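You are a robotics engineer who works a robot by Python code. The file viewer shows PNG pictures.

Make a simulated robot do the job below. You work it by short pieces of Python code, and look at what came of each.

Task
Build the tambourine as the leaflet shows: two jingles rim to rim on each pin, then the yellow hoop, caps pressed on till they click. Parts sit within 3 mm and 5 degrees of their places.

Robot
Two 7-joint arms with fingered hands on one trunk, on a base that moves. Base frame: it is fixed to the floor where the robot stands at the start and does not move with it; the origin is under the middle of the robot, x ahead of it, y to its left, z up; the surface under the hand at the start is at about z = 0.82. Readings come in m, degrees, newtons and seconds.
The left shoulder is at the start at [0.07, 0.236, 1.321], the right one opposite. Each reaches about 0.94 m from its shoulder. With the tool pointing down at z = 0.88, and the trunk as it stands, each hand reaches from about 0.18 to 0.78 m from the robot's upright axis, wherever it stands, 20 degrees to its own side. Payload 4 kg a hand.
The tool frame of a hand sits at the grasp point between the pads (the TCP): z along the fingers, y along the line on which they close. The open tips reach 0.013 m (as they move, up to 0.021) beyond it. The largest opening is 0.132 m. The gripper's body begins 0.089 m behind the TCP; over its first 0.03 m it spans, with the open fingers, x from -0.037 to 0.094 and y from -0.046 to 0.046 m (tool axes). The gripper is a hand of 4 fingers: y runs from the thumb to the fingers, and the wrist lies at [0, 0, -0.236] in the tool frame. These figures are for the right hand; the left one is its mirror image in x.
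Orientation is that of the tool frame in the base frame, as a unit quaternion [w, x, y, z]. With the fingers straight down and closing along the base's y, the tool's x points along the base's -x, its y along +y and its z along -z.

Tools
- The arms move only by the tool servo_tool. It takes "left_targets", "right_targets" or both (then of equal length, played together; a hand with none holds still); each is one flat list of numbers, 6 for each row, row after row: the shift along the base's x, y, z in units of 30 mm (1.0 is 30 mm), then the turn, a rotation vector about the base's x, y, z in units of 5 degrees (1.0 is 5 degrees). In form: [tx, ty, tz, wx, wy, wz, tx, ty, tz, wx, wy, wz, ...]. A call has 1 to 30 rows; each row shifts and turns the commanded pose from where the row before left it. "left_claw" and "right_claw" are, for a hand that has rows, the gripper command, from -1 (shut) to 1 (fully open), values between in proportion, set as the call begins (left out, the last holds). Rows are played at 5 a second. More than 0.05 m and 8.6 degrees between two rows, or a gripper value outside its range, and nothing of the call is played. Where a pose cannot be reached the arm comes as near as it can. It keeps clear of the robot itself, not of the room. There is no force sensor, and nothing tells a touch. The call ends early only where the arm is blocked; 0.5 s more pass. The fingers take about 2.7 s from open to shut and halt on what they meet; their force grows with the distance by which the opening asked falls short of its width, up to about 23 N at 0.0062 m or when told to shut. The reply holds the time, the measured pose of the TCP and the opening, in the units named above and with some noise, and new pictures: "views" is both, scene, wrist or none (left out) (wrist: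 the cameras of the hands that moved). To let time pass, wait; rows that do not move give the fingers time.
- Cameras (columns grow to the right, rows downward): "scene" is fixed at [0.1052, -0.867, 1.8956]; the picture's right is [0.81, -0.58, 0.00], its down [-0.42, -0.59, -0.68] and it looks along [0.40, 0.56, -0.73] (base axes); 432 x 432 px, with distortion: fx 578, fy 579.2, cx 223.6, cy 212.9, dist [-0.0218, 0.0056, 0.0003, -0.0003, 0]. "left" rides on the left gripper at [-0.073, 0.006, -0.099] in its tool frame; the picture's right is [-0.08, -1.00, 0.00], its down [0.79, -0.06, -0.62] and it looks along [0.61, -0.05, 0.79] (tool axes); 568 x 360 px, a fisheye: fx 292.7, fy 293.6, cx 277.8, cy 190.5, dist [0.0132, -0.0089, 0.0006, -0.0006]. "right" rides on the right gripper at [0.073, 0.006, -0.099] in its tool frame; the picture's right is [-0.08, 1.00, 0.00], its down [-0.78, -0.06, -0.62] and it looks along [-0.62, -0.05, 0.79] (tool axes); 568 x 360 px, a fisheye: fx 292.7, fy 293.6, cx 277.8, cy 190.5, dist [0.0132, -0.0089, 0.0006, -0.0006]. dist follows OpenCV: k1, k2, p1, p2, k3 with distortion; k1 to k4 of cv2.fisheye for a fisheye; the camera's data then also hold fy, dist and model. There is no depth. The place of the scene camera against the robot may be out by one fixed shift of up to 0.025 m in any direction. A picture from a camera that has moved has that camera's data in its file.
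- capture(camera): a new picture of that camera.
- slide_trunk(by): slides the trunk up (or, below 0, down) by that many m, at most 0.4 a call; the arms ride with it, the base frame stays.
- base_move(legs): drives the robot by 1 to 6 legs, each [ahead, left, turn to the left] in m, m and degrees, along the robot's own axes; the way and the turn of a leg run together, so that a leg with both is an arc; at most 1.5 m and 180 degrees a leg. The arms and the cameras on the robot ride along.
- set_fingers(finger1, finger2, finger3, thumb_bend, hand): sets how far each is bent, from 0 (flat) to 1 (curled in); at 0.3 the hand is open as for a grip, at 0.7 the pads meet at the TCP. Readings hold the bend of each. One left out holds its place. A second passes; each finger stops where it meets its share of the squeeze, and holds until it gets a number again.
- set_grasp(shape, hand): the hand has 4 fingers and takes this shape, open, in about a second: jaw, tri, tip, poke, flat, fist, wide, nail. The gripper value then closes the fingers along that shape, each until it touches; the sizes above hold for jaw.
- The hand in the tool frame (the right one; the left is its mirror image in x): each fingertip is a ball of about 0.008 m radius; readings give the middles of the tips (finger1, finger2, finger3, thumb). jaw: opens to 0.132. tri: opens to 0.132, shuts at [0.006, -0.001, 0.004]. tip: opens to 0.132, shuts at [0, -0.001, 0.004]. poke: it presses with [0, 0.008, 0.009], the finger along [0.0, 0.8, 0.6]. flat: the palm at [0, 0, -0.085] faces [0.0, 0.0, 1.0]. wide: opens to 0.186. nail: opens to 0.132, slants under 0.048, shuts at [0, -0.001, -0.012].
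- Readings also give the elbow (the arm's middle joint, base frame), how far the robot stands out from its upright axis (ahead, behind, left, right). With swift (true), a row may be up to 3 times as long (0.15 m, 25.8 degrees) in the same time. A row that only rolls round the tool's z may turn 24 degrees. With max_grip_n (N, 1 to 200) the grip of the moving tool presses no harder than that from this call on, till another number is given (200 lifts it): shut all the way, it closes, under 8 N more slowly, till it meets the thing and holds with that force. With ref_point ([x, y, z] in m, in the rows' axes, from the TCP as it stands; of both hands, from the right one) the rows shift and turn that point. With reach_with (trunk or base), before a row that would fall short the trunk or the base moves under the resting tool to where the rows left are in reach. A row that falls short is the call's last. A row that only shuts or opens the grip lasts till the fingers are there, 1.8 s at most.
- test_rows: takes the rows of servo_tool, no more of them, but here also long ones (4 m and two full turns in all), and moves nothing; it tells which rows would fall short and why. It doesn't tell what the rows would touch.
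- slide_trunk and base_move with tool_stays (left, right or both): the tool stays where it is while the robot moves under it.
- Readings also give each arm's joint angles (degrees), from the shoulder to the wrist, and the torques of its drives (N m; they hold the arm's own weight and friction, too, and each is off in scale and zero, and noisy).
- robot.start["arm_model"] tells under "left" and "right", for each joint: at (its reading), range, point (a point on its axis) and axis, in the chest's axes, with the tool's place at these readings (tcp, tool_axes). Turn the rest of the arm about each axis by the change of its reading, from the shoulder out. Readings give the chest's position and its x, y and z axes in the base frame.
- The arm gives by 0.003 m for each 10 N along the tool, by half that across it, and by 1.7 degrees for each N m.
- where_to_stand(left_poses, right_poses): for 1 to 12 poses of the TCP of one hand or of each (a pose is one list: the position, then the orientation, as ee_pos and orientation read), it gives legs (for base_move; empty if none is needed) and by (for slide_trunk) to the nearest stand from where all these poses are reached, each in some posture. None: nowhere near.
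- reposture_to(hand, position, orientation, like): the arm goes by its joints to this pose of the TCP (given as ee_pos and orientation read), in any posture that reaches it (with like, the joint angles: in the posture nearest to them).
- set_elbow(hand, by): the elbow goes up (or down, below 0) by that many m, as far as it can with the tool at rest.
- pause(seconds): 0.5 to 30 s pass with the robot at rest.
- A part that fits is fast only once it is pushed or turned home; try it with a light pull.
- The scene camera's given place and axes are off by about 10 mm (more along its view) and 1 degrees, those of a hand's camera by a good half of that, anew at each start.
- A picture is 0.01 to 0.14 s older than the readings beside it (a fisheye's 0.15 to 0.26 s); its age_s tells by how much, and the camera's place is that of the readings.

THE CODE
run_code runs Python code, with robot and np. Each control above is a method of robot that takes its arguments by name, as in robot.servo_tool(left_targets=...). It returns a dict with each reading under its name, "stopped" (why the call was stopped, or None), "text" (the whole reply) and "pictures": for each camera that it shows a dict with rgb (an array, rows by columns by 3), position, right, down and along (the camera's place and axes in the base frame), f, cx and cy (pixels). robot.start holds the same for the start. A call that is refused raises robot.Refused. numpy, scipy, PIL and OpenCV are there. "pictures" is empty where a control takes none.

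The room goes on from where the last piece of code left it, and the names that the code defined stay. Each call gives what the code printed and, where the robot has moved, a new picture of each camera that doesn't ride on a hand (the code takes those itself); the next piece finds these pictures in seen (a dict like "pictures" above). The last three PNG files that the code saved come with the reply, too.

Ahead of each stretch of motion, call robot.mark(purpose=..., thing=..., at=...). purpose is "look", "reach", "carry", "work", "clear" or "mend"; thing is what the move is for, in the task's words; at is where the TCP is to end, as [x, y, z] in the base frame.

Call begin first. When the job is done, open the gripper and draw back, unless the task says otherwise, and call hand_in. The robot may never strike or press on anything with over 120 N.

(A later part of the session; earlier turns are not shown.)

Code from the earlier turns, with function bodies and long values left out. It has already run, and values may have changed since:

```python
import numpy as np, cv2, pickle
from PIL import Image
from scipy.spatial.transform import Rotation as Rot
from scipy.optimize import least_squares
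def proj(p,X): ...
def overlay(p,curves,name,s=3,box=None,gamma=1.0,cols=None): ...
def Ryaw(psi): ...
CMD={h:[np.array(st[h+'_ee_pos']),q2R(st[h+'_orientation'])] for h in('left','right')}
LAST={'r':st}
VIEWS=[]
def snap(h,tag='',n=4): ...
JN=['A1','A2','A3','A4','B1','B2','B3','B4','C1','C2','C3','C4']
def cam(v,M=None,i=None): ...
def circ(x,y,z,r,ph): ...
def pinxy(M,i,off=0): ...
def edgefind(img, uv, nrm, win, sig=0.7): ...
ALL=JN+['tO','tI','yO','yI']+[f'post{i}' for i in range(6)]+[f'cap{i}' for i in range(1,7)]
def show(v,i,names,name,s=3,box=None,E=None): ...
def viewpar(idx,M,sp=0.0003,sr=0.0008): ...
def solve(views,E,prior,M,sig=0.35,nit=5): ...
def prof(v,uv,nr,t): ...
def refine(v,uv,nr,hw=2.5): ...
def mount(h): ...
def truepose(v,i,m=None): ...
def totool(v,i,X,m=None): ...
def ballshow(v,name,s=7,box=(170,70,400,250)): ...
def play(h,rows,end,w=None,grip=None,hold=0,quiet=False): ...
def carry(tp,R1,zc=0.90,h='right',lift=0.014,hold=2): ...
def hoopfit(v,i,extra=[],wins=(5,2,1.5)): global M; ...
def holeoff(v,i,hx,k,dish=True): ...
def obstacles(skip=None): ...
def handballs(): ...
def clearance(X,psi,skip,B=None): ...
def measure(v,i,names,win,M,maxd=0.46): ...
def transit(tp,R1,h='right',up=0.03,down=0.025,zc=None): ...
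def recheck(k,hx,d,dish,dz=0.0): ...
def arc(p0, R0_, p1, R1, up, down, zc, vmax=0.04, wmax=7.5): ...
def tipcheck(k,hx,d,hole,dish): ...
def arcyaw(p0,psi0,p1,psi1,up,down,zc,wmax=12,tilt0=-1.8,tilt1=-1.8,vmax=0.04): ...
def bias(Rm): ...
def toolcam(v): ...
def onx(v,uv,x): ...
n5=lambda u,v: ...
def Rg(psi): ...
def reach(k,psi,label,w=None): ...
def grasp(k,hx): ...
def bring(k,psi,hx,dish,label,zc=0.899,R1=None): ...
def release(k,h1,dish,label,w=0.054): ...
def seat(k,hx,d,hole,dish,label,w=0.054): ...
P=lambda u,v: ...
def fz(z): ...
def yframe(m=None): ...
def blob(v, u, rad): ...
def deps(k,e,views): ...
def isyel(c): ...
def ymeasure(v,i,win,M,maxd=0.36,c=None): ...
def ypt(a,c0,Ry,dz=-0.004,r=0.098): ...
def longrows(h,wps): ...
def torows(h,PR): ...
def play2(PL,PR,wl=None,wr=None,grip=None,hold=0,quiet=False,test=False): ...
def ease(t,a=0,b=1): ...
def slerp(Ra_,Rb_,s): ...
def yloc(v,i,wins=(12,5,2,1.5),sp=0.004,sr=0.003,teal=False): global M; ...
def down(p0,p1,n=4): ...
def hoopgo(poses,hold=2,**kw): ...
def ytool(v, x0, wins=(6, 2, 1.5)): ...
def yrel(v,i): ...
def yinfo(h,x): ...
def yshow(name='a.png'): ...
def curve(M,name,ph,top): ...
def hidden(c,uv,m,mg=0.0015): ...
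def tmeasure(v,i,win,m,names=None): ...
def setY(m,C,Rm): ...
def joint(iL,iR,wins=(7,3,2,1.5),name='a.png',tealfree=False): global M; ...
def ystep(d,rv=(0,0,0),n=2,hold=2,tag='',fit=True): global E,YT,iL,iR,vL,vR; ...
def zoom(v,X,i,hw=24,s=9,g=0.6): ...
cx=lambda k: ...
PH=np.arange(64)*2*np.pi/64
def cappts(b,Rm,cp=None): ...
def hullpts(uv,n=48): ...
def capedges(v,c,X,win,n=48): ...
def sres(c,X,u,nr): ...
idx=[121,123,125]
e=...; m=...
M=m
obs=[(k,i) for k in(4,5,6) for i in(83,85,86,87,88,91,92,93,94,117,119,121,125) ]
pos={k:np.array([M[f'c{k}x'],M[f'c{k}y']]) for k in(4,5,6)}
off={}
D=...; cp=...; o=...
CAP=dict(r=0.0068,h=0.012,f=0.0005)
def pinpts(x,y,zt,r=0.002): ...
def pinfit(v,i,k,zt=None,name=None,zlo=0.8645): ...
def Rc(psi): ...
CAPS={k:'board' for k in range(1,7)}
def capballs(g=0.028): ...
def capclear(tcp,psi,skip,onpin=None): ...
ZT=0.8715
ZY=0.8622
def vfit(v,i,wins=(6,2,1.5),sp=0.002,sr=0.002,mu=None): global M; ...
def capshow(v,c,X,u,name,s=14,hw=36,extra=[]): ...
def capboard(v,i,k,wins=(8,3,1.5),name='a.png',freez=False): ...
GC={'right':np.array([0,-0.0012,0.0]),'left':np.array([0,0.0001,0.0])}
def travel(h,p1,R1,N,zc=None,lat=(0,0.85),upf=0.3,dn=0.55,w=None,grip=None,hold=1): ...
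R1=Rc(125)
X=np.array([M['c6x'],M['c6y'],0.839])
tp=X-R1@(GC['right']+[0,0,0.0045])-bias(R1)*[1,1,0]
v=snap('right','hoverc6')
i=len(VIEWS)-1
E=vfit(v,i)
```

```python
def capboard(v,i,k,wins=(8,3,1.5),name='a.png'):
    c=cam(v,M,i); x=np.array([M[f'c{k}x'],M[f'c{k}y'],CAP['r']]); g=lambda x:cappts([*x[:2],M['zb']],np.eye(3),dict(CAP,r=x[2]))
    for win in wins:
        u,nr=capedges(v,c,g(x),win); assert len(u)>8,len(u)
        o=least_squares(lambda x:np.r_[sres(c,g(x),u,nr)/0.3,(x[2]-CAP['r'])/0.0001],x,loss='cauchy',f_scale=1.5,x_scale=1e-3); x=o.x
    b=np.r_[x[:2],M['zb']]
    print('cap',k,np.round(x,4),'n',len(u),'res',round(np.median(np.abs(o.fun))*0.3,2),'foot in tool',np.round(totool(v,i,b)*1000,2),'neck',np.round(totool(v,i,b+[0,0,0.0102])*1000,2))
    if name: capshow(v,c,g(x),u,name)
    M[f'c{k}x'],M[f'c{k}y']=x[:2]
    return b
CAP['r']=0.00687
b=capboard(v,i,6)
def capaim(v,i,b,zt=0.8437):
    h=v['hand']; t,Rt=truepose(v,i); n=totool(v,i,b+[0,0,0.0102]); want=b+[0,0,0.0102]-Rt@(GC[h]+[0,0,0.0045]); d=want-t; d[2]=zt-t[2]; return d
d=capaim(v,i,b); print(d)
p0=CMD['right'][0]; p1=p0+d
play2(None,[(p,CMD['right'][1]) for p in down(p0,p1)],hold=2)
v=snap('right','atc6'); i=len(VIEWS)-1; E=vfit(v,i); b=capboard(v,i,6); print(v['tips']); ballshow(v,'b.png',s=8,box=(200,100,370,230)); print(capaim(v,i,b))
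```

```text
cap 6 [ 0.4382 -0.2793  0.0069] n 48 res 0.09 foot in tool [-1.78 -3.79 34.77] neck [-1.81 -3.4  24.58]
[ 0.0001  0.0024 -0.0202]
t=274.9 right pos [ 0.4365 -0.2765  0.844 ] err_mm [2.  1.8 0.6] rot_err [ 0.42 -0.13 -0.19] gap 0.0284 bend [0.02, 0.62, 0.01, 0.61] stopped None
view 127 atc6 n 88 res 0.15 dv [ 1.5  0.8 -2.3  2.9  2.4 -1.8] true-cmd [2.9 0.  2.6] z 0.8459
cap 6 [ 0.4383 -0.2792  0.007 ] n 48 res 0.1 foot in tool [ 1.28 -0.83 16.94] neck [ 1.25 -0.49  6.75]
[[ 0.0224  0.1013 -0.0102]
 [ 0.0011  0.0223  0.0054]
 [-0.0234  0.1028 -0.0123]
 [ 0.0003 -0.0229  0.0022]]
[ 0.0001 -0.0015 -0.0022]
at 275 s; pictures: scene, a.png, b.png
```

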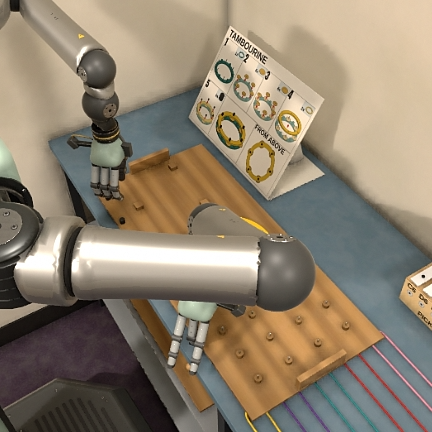

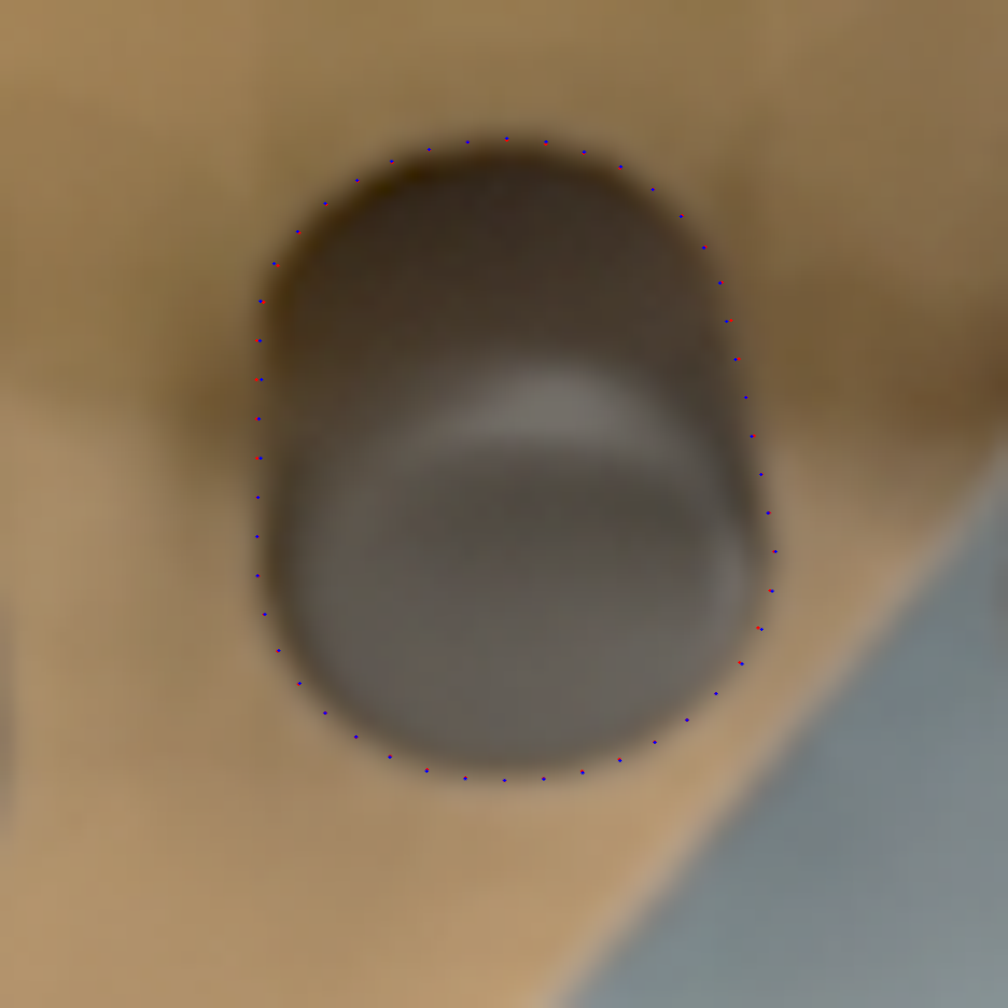

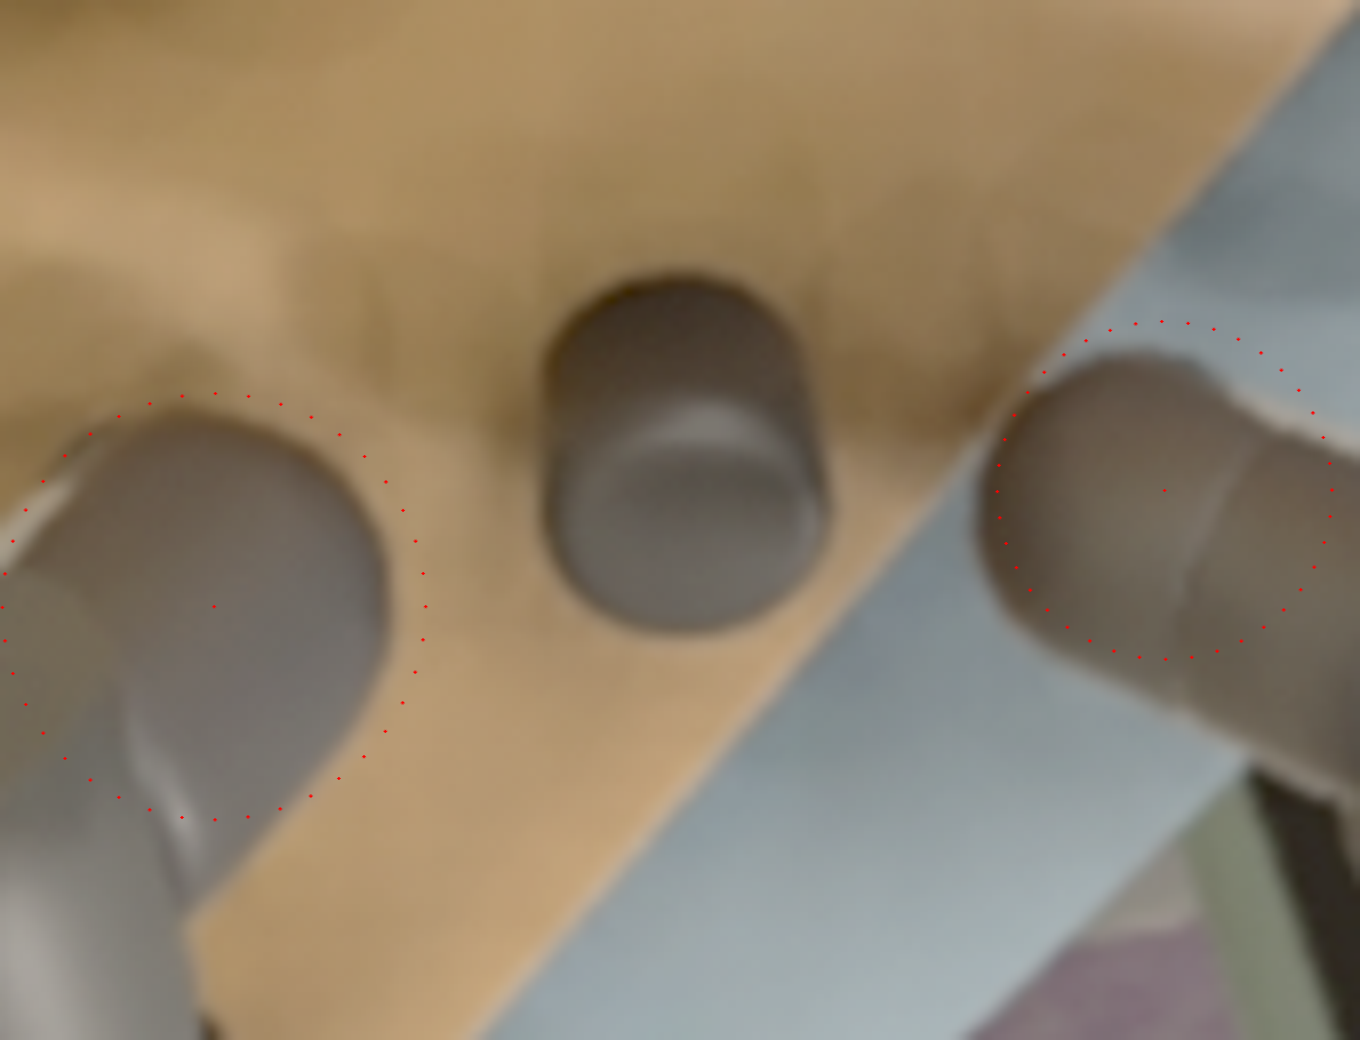

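```python
def captool(v,x0,wins=(4,2,1.5),cp=None,sz=0.01,st=0.05,name=None,z0=None,t0=None):
    # x: foot (3) in the tool frame, tilt about the tool's x and y
    c=toolcam(v); x=np.array(x0,float); F=np.diag([1.,-1,-1]); z0=x[2] if z0 is None else z0; t0=x[3:].copy() if t0 is None else t0
    g=lambda x:cappts(x[:3],Rot.from_rotvec([x[3],x[4],0]).as_matrix()@F,cp)
    for win in wins:
        u,nr=capedges(v,c,g(x),win,64)
        if len(u)<8: print('few edges',len(u)); return x
        rob=lambda r:np.sign(r)*1.5*np.sqrt(np.log1p((r/1.5)**2))
        o=least_squares(lambda x:np.r_[rob(sres(c,g(x),u,nr)/0.3),(x[2]-z0)/sz,(x[3:]-t0)/st],x,x_scale=[1e-3]*3+[0.03]*2); x=o.x
    print('cap in tool: foot',np.round(x[:3]*1000,2),'tilt',np.round(np.degrees(x[3:]),1),'n',len(u),'res',round(np.median(np.abs(o.fun[:-3]))*0.3,2))
    if name: capshow(v,c,g(x),u,name)
    return x
for j in(126,127):
    f0=totool(VIEWS[j],j,b)
    for r_ in(0.00687,0.007): captool(VIEWS[j],np.r_[f0,np.radians(2.3),0],cp=dict(CAP,r=r_),st=0.003)
print(LAST['r']['right_joint torques'],LAST['r']['right_joint angles'],LAST['r']['chest position'])
r=robot.capture(camera='right'); print({k:r[k] for k in r if k.startswith('right_') and 'finger' not in k})
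show(v,i,ALL[12:],'b.png',s=2,E=E)
```

```text
cap in tool: foot [-1.34 -3.77 33.95] tilt [2.3 0. ] n 64 res 0.06
cap in tool: foot [-2.29 -3.84 35.66] tilt [2.3 0. ] n 64 res 0.08
cap in tool: foot [ 1.97 -0.85 15.82] tilt [2.3 0. ] n 64 res 0.08
cap in tool: foot [ 1.09 -0.89 17.21] tilt [2.3 0. ] n 64 res 0.09
[13.34, 0.74, 5.33, 1.87, -0.27, -0.08, 0.06] [90.8, 42.5, -125.8, 122.0, -60.1, -16.0, -50.0] [0.072, -0.0598, 1.3181]
{}
at 275 s; pictures: b.png
```

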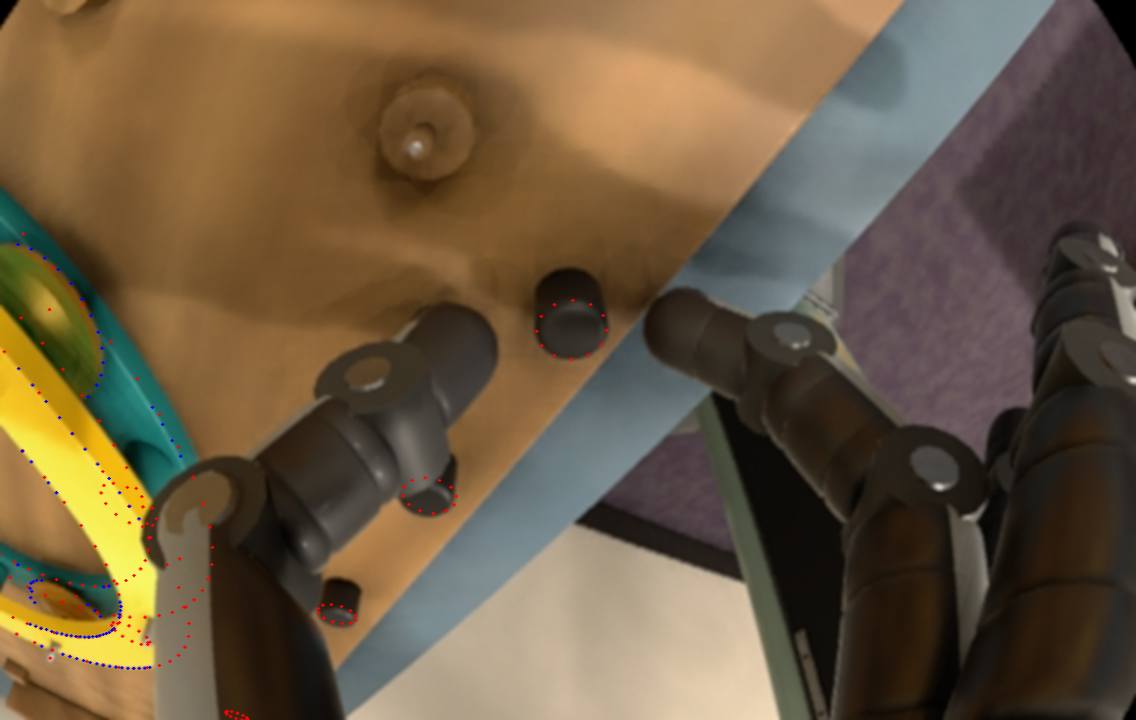

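```python
CAP['r']=0.00694
p1=CMD['right'][0]+[0,-0.0006,0.0019]
play2(None,[(p1,CMD['right'][1])],hold=2)
v=snap('right','atc6b'); i=len(VIEWS)-1; E=vfit(v,i); b=capboard(v,i,6); print(v['tips'],LAST['r']['right_joint torques']); print(capaim(v,i,b))
hc=captool(v,np.r_[totool(v,i,b),np.radians(2.3),0],st=0.003)
```

```text
t=275.6 right pos [ 0.4354 -0.2779  0.8442] err_mm [ 0.9  1.  -1.1] rot_err [ 0.37  0.03 -0.19] gap 0.0264 bend [0.02, 0.62, 0.01, 0.62] stopped None
view 128 atc6b n 91 res 0.18 dv [ 1.2  0.9 -2.   2.   1.9 -3.6] true-cmd [ 2.6 -0.1  1.5] z 0.8468
cap 6 [ 0.4382 -0.2793  0.007 ] n 48 res 0.11 foot in tool [ 0.95 -1.45 17.76] neck [ 0.94 -1.08  7.57]
[[ 0.0224  0.1013 -0.0102]
 [ 0.0011  0.0223  0.0054]
 [-0.0234  0.1028 -0.0123]
 [ 0.     -0.0233  0.0039]] [14.17, -0.13, 5.72, 0.91, -0.51, -0.11, 0.12]
[ 0.0003 -0.0009 -0.0031]
cap in tool: foot [ 1.16 -1.47 17.43] tilt [2.3 0. ] n 64 res 0.09
at 276 s; pictures: scene, a.png
```

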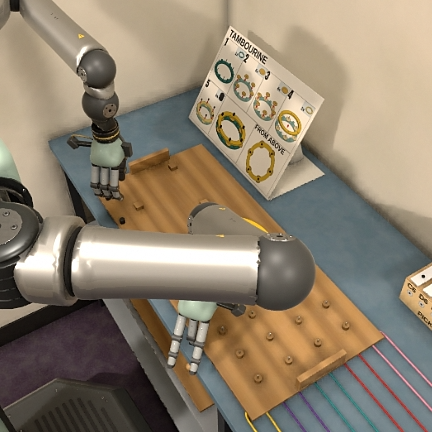

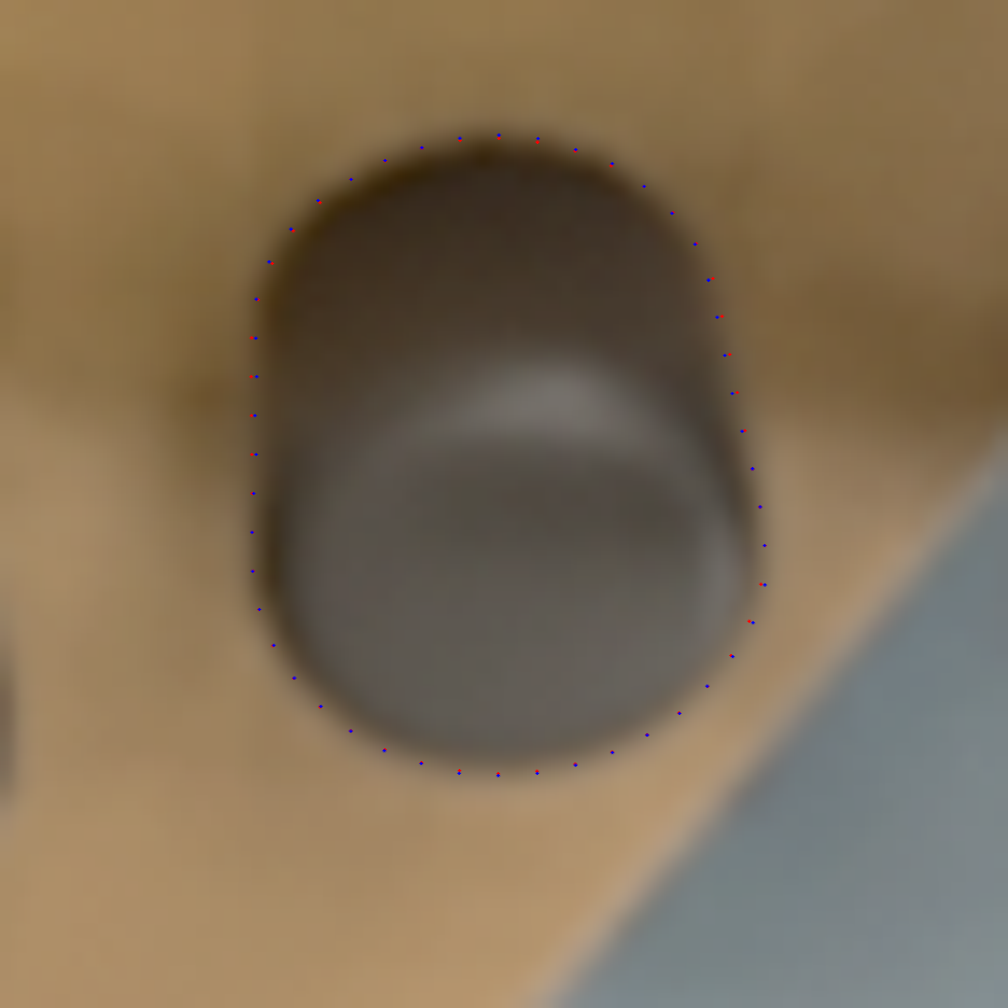

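```python
def ballfit(v,k,r0):
    c=toolcam(v); X=np.array(v['tips'][k]); ce=proj(c,X)[0]; D=np.linalg.norm(X-c['position']); R_=r0/D*293
    ang=np.radians(np.arange(-85,50,8.) if k==3 else np.arange(120,265,8.)) if v['hand']=='right' else np.radians(np.arange(-85,50,8.) if k!=3 else np.arange(130,265,8.))
    x=np.r_[ce,R_]; a=v['rgb'].astype(float); f_=-a.max(2)
    for win in(5,2):
        nr=np.c_[np.cos(ang),np.sin(ang)]; P_=x[:2]+x[2]*nr; d,g=edgefind(f_,P_,nr,win); u=(P_+d[:,None]*nr)[g>5]
        x=least_squares(lambda x:np.r_[np.linalg.norm(u-x[:2],axis=1)-x[2],(x[2]-R_)*2],x,loss='soft_l1',f_scale=0.4).x
    return x,onx(v,x[:2],0)[0]
for j in(126,127,128,101,102,106,109,111):
    print(j,VIEWS[j]['tag'],[ (np.round(q[0],1),np.round(q[1][1:]*1000,1)) for q in(ballfit(VIEWS[j],3,0.0087),ballfit(VIEWS[j],1,0.0076))])
Image.fromarray(np.hstack([overlay(VIEWS[j],[],None,s=8,box=(190,130,260,210),gamma=0.6) for j in(126,127,128)])).save('a.png')
```

```text
126 hoverc6 [(array([224.2, 174.5,  23.1]), array([-23.9,   3.3])), (array([341. , 163.9,  20.1]), array([20.7,  5.1]))]
127 atc6 [(array([225.7, 174.9,  23.2]), array([-23.3,   2.9])), (array([341.1, 163.9,  19.9]), array([20.7,  5.1]))]
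128 atc6b [(array([225.4, 173.8,  22.9]), array([-23.5,   3.7])), (array([341. , 163.8,  20. ]), array([20.7,  5.2]))]
101 atA2 [(array([189.7, 177.2,  23.5]), array([-38. ,   3.3])), (array([373.8, 161.1,  19.6]), array([34. ,  5.8]))]
102 gripA2 [(array([207. , 176.5,  22.6]), array([-30.7,   2.8])), (array([353.2, 163.1,  19.8]), array([25.5,  5.2]))]
106 rel_p5 [(array([192.3, 176.9,  22.6]), array([-36.9,   3.3])), (array([372.5, 161.4,  19.4]), array([33.4,  5.6]))]
109 hoverY [(array([198.6, 175.8,  22.4]), array([-34.4,   3.8])), (array([367.4, 162.4,  19.6]), array([31.2,  5.1]))]
111 atY [(array([198.4, 175. ,  22.2]), array([-34.6,   4.4])), (array([368.4, 162.4,  19.2]), array([31.6,  5. ]))]
at 276 s; pictures: a.png
```

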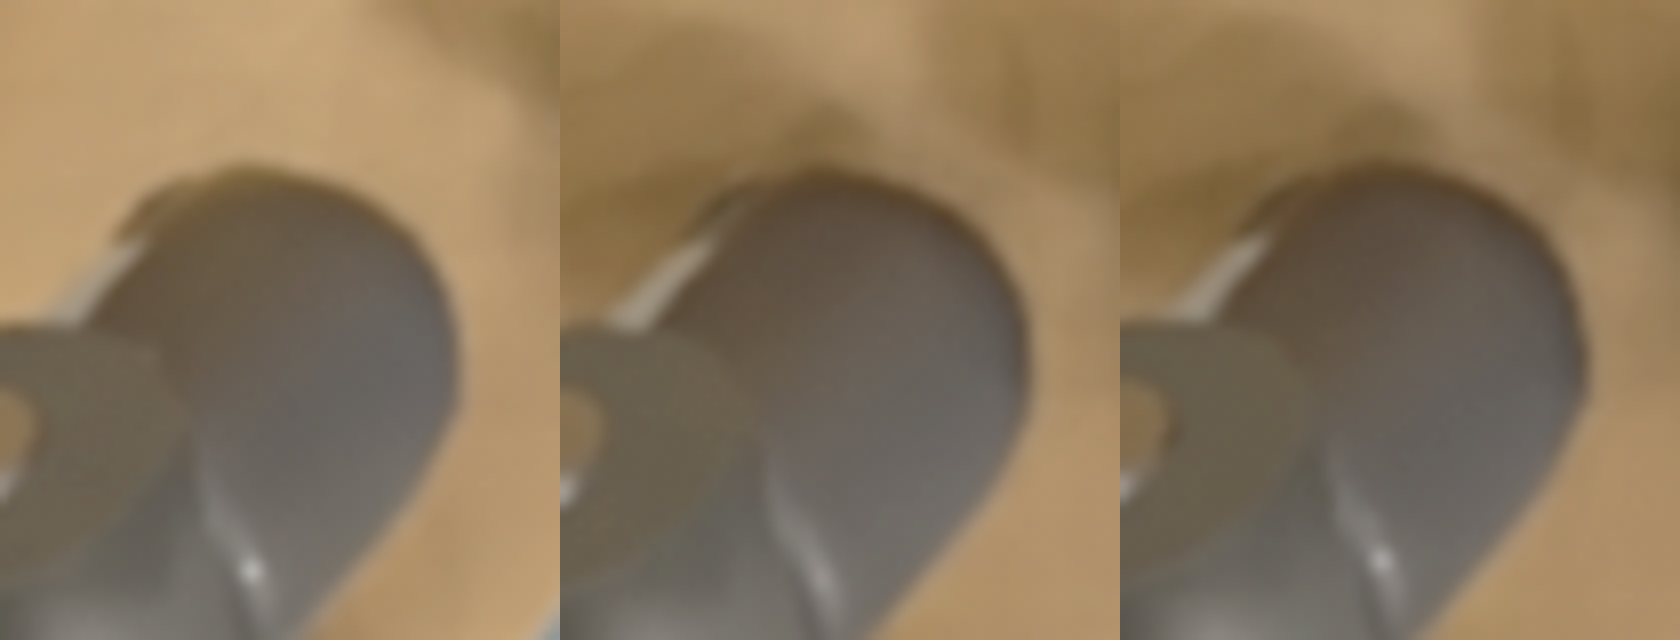

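```python
p1=CMD['right'][0]+[0.0003,-0.0007,0]
r=play2(None,[(p1,CMD['right'][1])],wr=0.004,grip=3,hold=8)
v=snap('right','gripc6'); i=len(VIEWS)-1; E=vfit(v,i); print(v['tips'])
hc=captool(v,hc,sz=0.0005,st=0.05,name='a.png',z0=totool(v,i,b)[2]); print('board at',totool(v,i,b))
```

```text
t=278.2 right pos [ 0.4367 -0.2782  0.8432] err_mm [ 1.9  1.4 -2.1] rot_err [ 0.07  0.18 -0.18] gap 0.011 bend [0.12, 0.67, 0.14, 0.67] stopped None
view 129 gripc6 n 96 res 0.15 dv [ 1.8  0.8 -2.7  3.   3.8 -1.4] true-cmd [ 3.  -1.5  1.1] z 0.8464
[[ 0.0229  0.0909 -0.0038]
 [-0.0004  0.0136  0.0046]
 [-0.0226  0.0902 -0.0022]
 [ 0.0002 -0.0149  0.0031]]
cap in tool: foot [-1.23 -1.18 17.15] tilt [2.4 0.9] n 40 res 0.08
board at [-0.0012 -0.0022  0.0174]
at 278 s; pictures: scene, a.png
```

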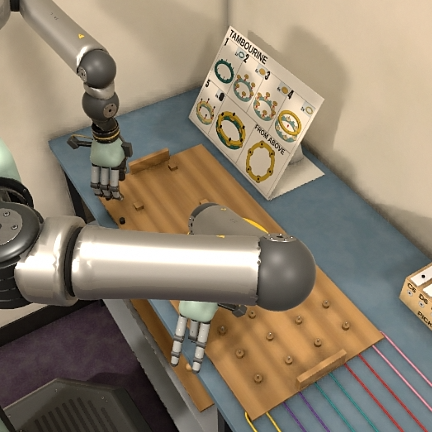

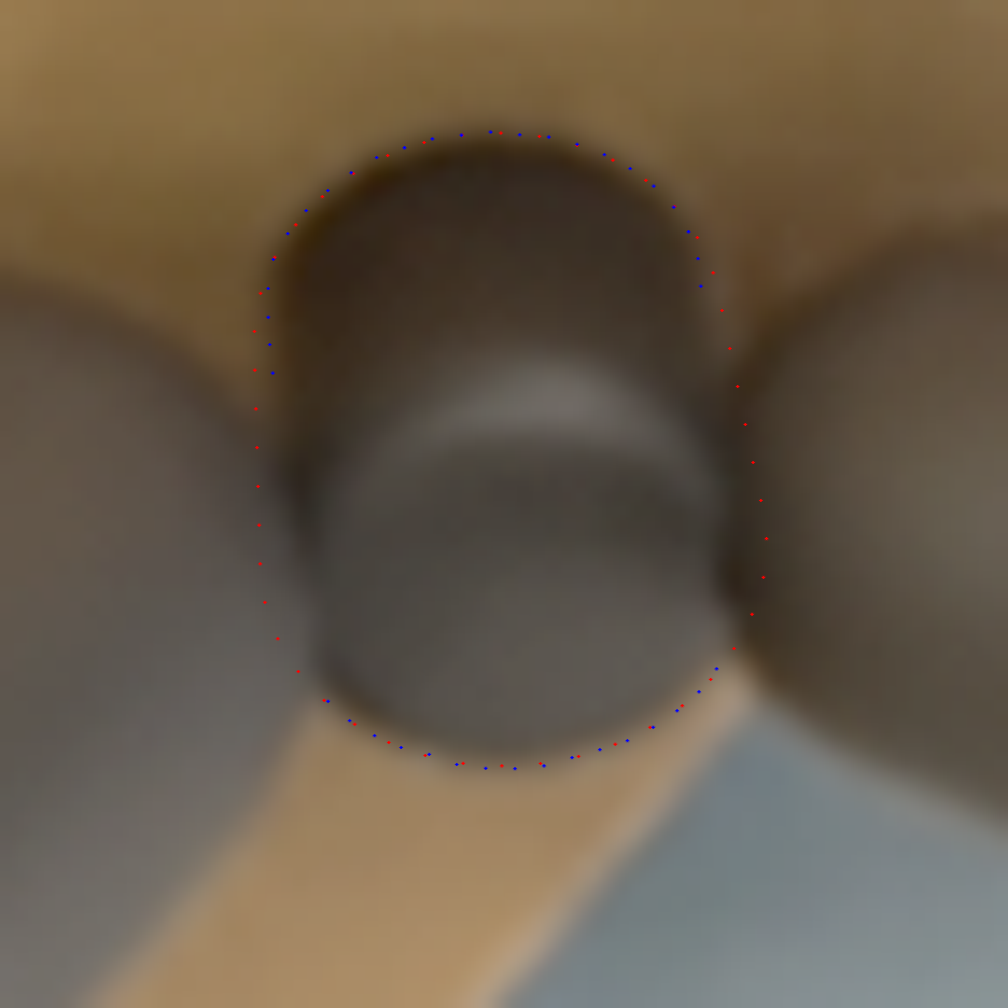

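```python
BIAS={'right':lambda R:bias(R)*[1,1,0],'left':lambda R:np.array([-0.0015,0.002,0.001])}
MU={'right':None,'left':None}
def capoff(v,i,hc,k,usepin=True):
    t,Rt=truepose(v,i); foot=t+Rt@hc[:3]; ax=Rt@Rot.from_rotvec([hc[3],hc[4],0]).as_matrix()@[0,0,-1.]; d=pinxy(M,k)-foot[:2]
    print('pin-foot mm',np.round(d*1000,2),'foot z',round(foot[2],4),'lean',np.round(np.degrees(ax[:2]),1)); return d,foot
def capcarry(h,k,psi,hc,label,zf=0.8825):
    R1=Rc(psi); tp=np.r_[pinxy(M,k),zf]-R1@hc[:3]-BIAS[h](R1); p0,R0_=CMD[h]; zc=tp[2]+0.004
    robot.mark(purpose='carry',thing=label,at=[float(tp[0]),float(tp[1]),float(tp[2]-0.02)])
    print('clear at pin',capclear(tp-[0,0,0.02],psi,None,k))
    up=[p0[2]+0.002,p0[2]+0.007,p0[2]+0.016,p0[2]+0.03,p0[2]+0.046,zc]
    rows=arc(p0,R0_,tp,R1,up,[zc-0.002,tp[2]],zc,vmax=0.036)
    play(h,[rows],(tp,R1),hold=2)
    v=snap(h,f'hover_cap{k}'); i=len(VIEWS)-1; E=vfit(v,i,mu=MU[h],sr=0.002 if h=='right' else 0.005)
    hc=captool(v,hc,sz=0.0005,st=0.05,wins=(6,2,1.5)); d,foot=capoff(v,i,hc,k)
    q=pinfit(v,i,k,zt=ZT)
    if q: print('pin seen off model mm',np.round((q[0][:2]-pinxy(M,k))*1000,2),q[1])
    capview(v,i,hc,k,'a.png'); show(v,i,['yO','yI'],'b.png',s=2,E=E)
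    return v,i,hc,d,foot
def capview(v,i,hc,k,name,s=10):
    c=toolcam(v); X=cappts(hc[:3],Rot.from_rotvec([hc[3],hc[4],0]).as_matrix()@np.diag([1.,-1,-1])); uv=proj(c,X); u0=uv.mean(0).round(); cw=cam(v,M,i)
    return overlay(v,[hullpts(uv,48)[0],hullpts(proj(cw,pinpts(*pinxy(M,k),ZT)),30)[0],proj(cw,circ(*pinxy(M,k),ZY,0.007,PH[::2]))],name,s=s,box=(u0[0]-50,u0[1]-62,u0[0]+50,u0[1]+36),gamma=0.7,cols=[(255,0,0),(0,0,255),(0,255,0)])
CAPS[6]='held'
v,i,hc,d,foot=capcarry('right',4,140,hc,'cap 1')
```

```text
clear at pin (np.float64(29.4), 'A1')
t=281.1 right pos [ 0.5506 -0.2255  0.8971] err_mm [ 1.6 -0.  -2.6] rot_err [-0.16 -0.05 -0.13] gap 0.0116 bend [0.12, 0.67, 0.14, 0.67] stopped None
view 130 hover_cap4 n 169 res 0.17 dv [ 0.6  1.2 -1.3  1.8  1.6  0.5] true-cmd [ 1.7 -0.5  1.4] z 0.9011
cap in tool: foot [-1.35 -0.92 17.3 ] tilt [2.4 0.3] n 34 res 0.06
pin-foot mm [ 0.47 -0.08] foot z 0.8837 lean [-0.4  0.5]
pin seen off model mm [ 1.27 -0.88] 11
at 281 s; pictures: scene, a.png, b.png
```

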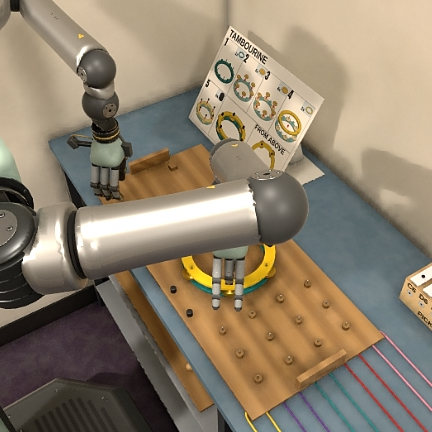

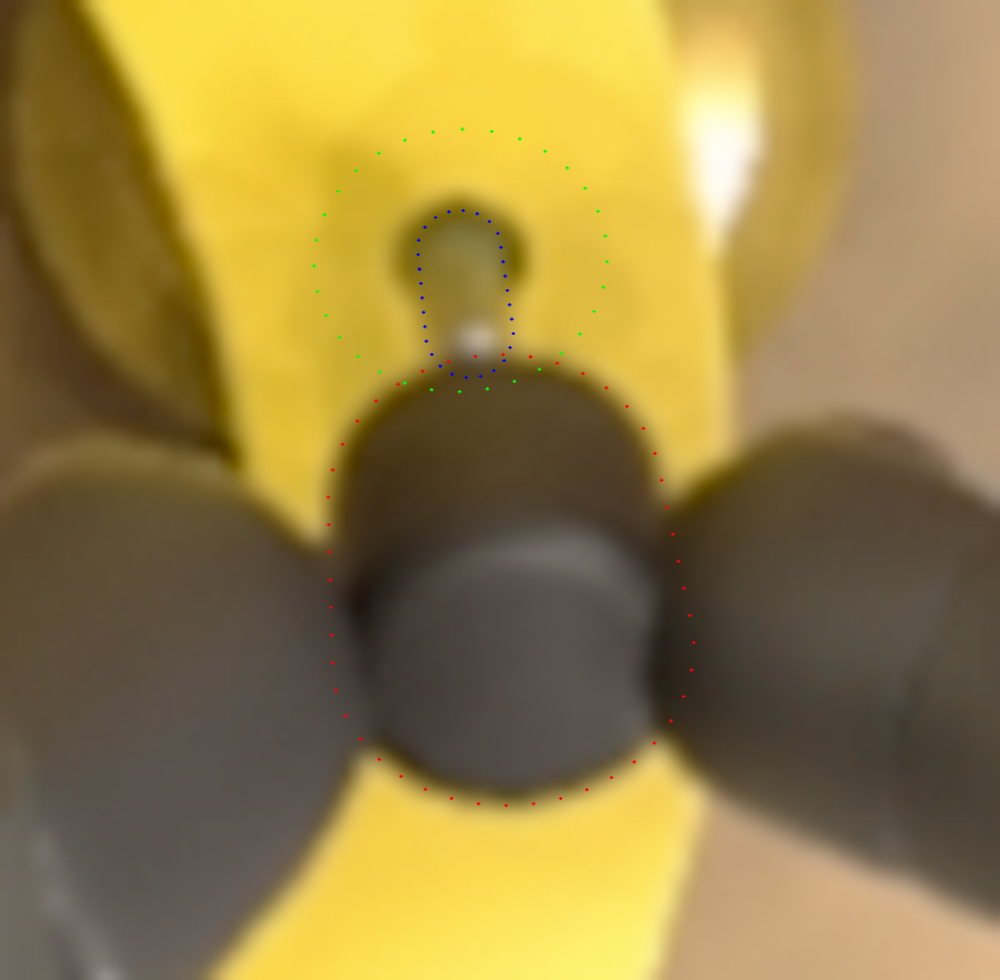

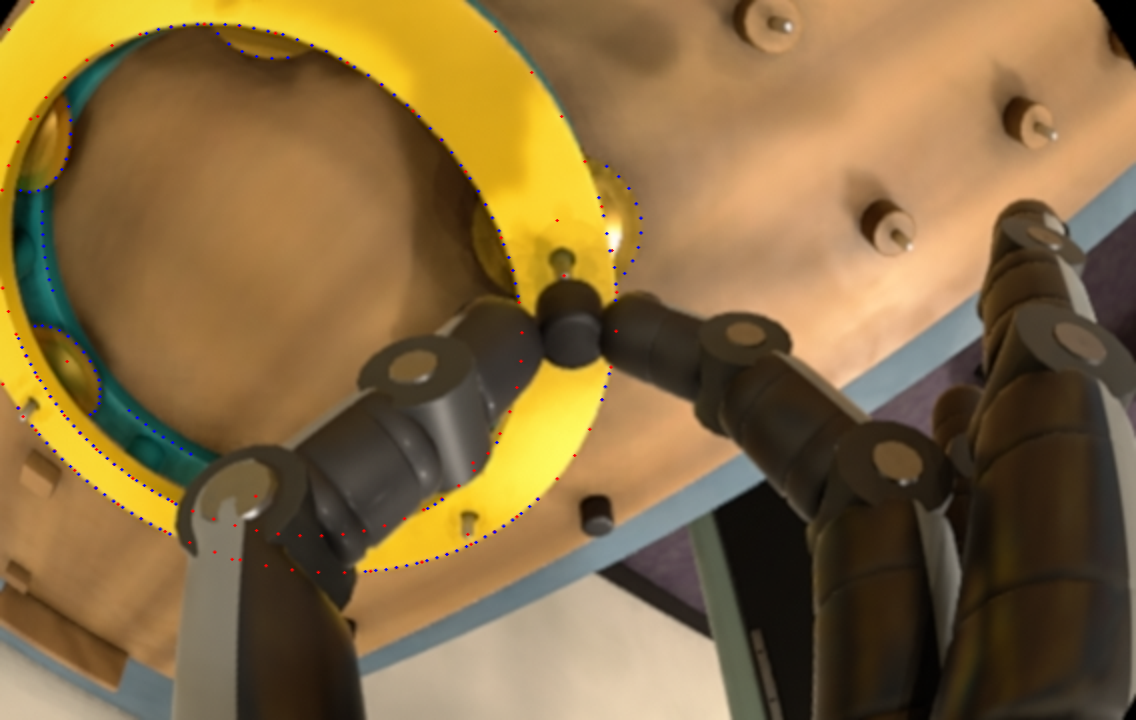

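```python
def capstep(h,k,hc,dv,n=2,tag='',sz=0.0005,hold=2,w=None,grip=None,name='a.png',z0=None):
    p0,R1=CMD[h]; dv=np.array(dv,float)
    P_=[(p0+np.r_[dv[:2]*min(1,2*s),dv[2]*s],R1) for s in np.arange(1,n+1)/n]
    r=play2(P_ if h=='left' else None,P_ if h=='right' else None,wl=w,wr=w,grip=grip,hold=hold)
    v=snap(h,tag); i=len(VIEWS)-1; E=vfit(v,i,mu=MU[h],sr=0.002 if h=='right' else 0.005); v['E']=E
    hc=captool(v,hc,sz=sz,st=0.05,wins=(5,2,1.5),z0=z0); d,foot=capoff(v,i,hc,k); capview(v,i,hc,k,name)
    print('   tips',v['tips'][[1,3]].round(4).tolist(),'torques',r[h+'_joint torques'])
    return v,i,hc,d,foot
v,i,hc,d,foot=capstep('right',4,hc,[0.0008,0.0,0.873-foot[2]],tag='tipcap4')
```

```text
t=282.0 right pos [ 0.5508 -0.2239  0.8876] err_mm [ 1.   1.6 -1.4] rot_err [-0.16 -0.05 -0.13] gap 0.0116 bend [0.12, 0.67, 0.14, 0.67] stopped None
view 131 tipcap4 n 181 res 0.23 dv [ 1.7  1.4 -2.1  2.6  0.6 -0.6] true-cmd [ 1.8 -0.5  0.4] z 0.8894
cap in tool: foot [-1.37 -0.91 17.3 ] tilt [2.4 0.3] n 35 res 0.06
pin-foot mm [-0.44 -0.11] foot z 0.8721 lean [-0.4  0.4]
   tips [[-0.0004, 0.0136, 0.0046], [0.0001, -0.0141, 0.0036]] torques [19.01, 0.36, 7.66, 0.03, -0.28, -0.09, 0.11]
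at 282 s; pictures: scene, a.png
```

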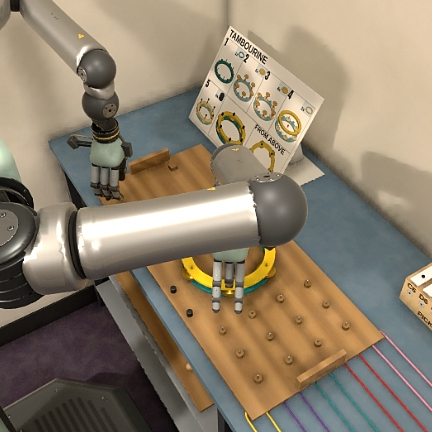

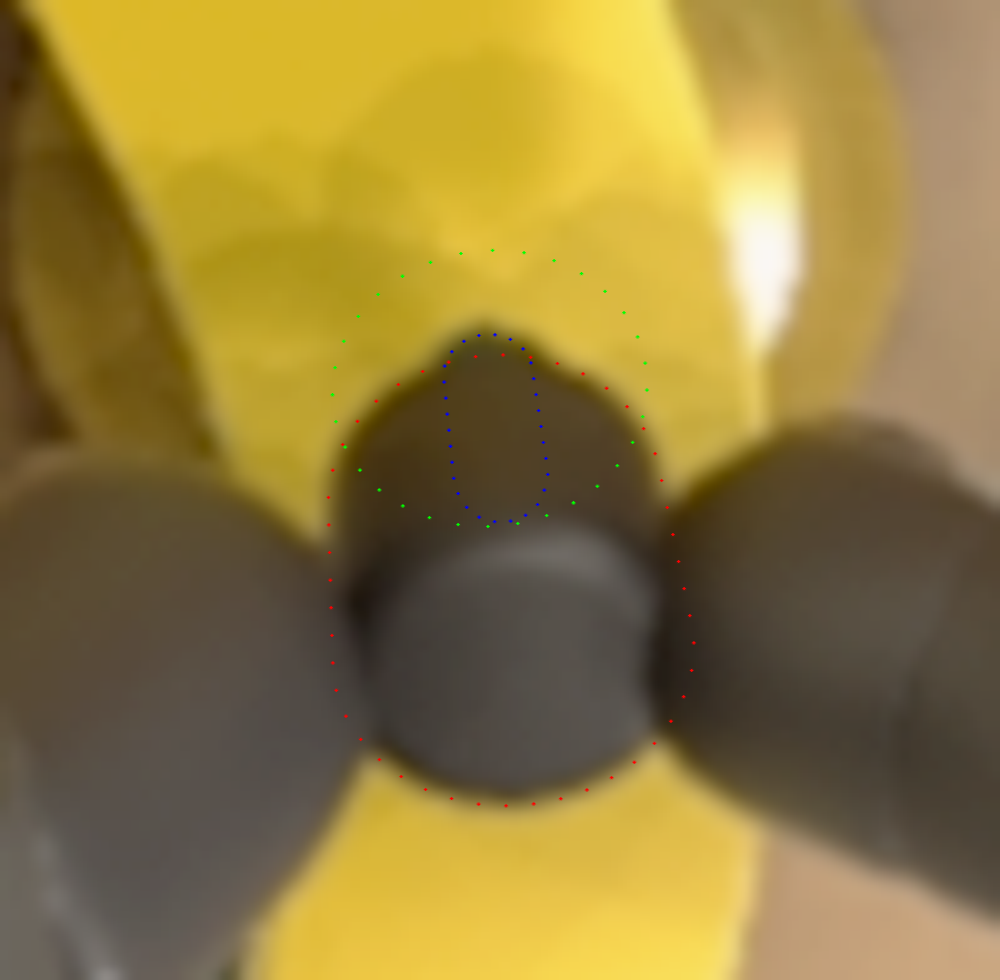

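```python
robot.mark(purpose='work',thing='cap 1',at=[float(CMD['right'][0][0]),float(CMD['right'][0][1]),0.877])
v,i,hc,d,foot=capstep('right',4,hc,[-0.0003,0,-0.0068],n=3,tag='oncap4',sz=0.002)
```

```text
t=283.1 right pos [ 0.5504 -0.2254  0.8801] err_mm [ 0.9  0.1 -2.1] rot_err [-0.16 -0.05 -0.13] gap 0.0116 bend [0.12, 0.67, 0.14, 0.67] stopped None
view 132 oncap4 n 173 res 0.27 dv [ 1.3  0.8 -2.3  2.6  1.1 -0.7] true-cmd [ 2.1 -1.1  1. ] z 0.8832
cap in tool: foot [-3.22 -0.87 19.45] tilt [2.1 2.2] n 34 res 0.09
pin-foot mm [ 1.03 -0.63] foot z 0.8637 lean [-1.8  1.8]
   tips [[-0.0004, 0.0136, 0.0046], [0.0001, -0.0141, 0.0036]] torques [18.61, 0.27, 7.43, -0.4, -0.3, -0.1, 0.08]
at 283 s; pictures: scene, a.png
```

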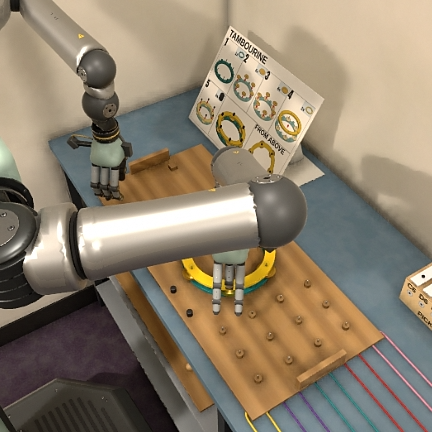

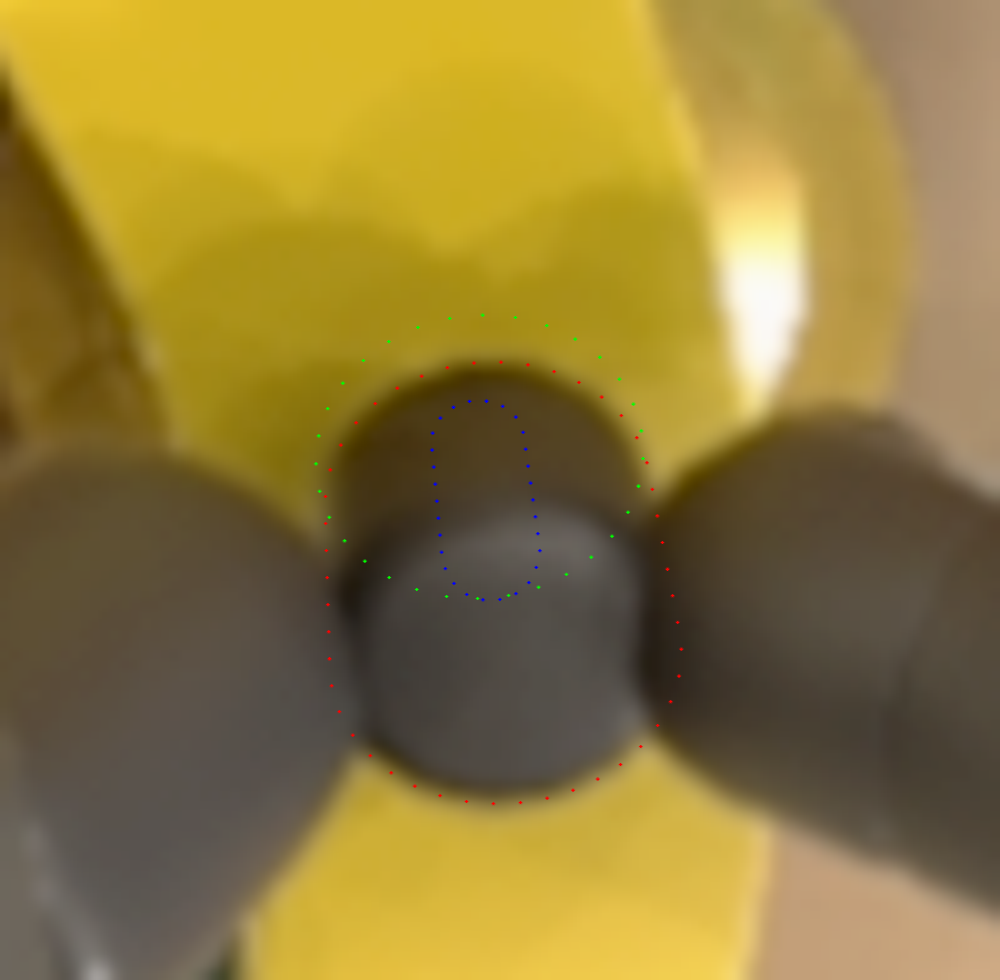

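```python
hc=np.array([-0.00137,-0.00091,0.0173,np.radians(2.4),0.005])
def caponpin(v,i,k,z0,name='a.png',wins=(6,2,1.5)):
    c=cam(v,M,i); x=np.r_[pinxy(M,k),z0]; g=lambda x:cappts(x,np.eye(3))
    rob=lambda r:np.sign(r)*1.5*np.sqrt(np.log1p((r/1.5)**2))
    for win in wins:
        u,nr=capedges(v,c,g(x),win,64)
        if len(u)<6: print('few edges'); return x
        o=least_squares(lambda x:np.r_[rob(sres(c,g(x),u,nr)/0.3),(x[:2]-pinxy(M,k))/0.00008],x,x_scale=1e-3); x=o.x
    print('cap on pin',k,'gap over hoop mm',round((x[2]-ZY)*1000,2),'off',np.round((x[:2]-pinxy(M,k))*1000,2),'n',len(u),'foot in tool',np.round(totool(v,i,x)*1000,1))
    if name:
        u0=proj(c,[*x[:2],x[2]+0.006])[0].round()
        overlay(v,[hullpts(proj(c,g(x)),48)[0],u,proj(c,circ(*pinxy(M,k),ZY,0.007,PH[::2]))],name,s=8,box=(u0[0]-70,u0[1]-55,u0[0]+70,u0[1]+45),gamma=0.7,cols=[(255,0,0),(0,0,255),(0,255,0)])
    return x
def look(h,k,tag,z0,name='a.png'):
    v=snap(h,tag); i=len(VIEWS)-1; v['E']=vfit(v,i,mu=MU[h],sr=0.002 if h=='right' else 0.005); x=caponpin(v,i,k,z0,name)
    print('   tips',v['tips'][[1,3]].round(4).tolist(),'torques',LAST['r'][h+'_joint torques']); return v,i,x
caponpin(v,i,4,0.866,None)
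p0,R1=CMD['right']
r=play2(None,[(p0+[0,0,-z],R1) for z in(0,0,0.002,0.004,0.006,0.0078)],wr=0.004,grip=15,hold=2)
v,i,x=look('right',4,'presscap4',0.863)
```

```text
cap on pin 4 gap over hoop mm 3.43 off [-0.19 -0.05] n 33 foot in tool [-2.1 -0.8 17.5]
t=284.8 right pos [ 0.551  -0.2245  0.8742] err_mm [ 1.5  1.  -0.2] rot_err [-0.16 -0.05 -0.13] gap 0.011 bend [0.18, 0.69, 0.26, 0.67] stopped None
view 133 presscap4 n 162 res 0.23 dv [ 1.9  1.1 -0.9  3.9  0.6  0.8] true-cmd [ 2.2 -0.7  3.1] z 0.8775
cap on pin 4 gap over hoop mm 0.29 off [0.06 0.17] n 36 foot in tool [-1.9 -0.6 15. ]
   tips [[-0.0013, 0.0105, 0.0042], [0.0003, -0.0131, 0.0024]] torques [15.8, -0.11, 5.56, -0.86, -0.11, -0.38, 0.06]
at 285 s; pictures: scene, a.png
```

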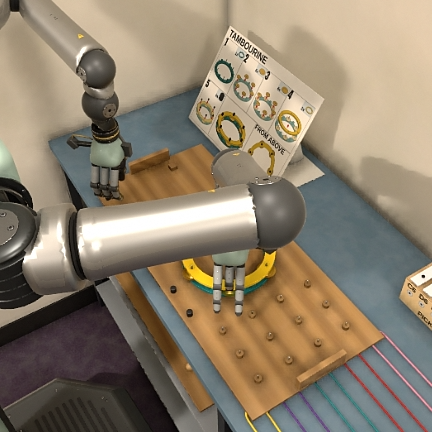

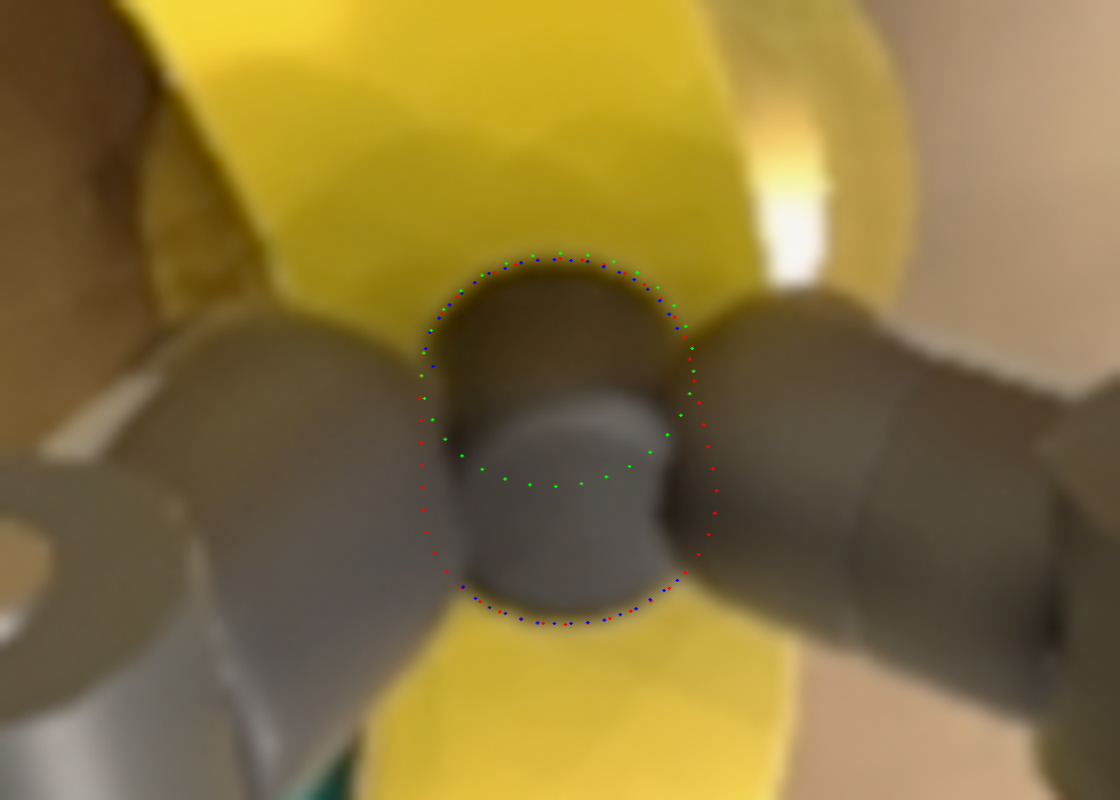

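```python
p0,R1=CMD['right']
r=play2(None,[(p0+[0,0,-z],R1) for z in(0.002,0.004)],wr=0.002,grip=20,hold=2)
v,i,x=look('right',4,'presscap4b',0.8625)
```

```text
t=285.7 right pos [ 0.5515 -0.2242  0.873 ] err_mm [2.  1.3 2.6] rot_err [-0.2  -0.16 -0.13] gap 0.0119 bend [0.15, 0.69, 0.26, 0.67] stopped None
view 134 presscap4b n 158 res 0.21 dv [ 2.7  0.9 -2.9  5.6  0.  -0.7] true-cmd [ 2.2 -0.5  5.3] z 0.8757
cap on pin 4 gap over hoop mm -0.14 off [0.04 0.07] n 35 foot in tool [-1.7 -0.4 13.6]
   tips [[-0.0013, 0.0105, 0.0042], [0.0, -0.0122, 0.0021]] torques [15.01, -0.32, 5.09, -1.45, 0.12, -0.53, 0.07]
at 286 s; pictures: scene, a.png
```

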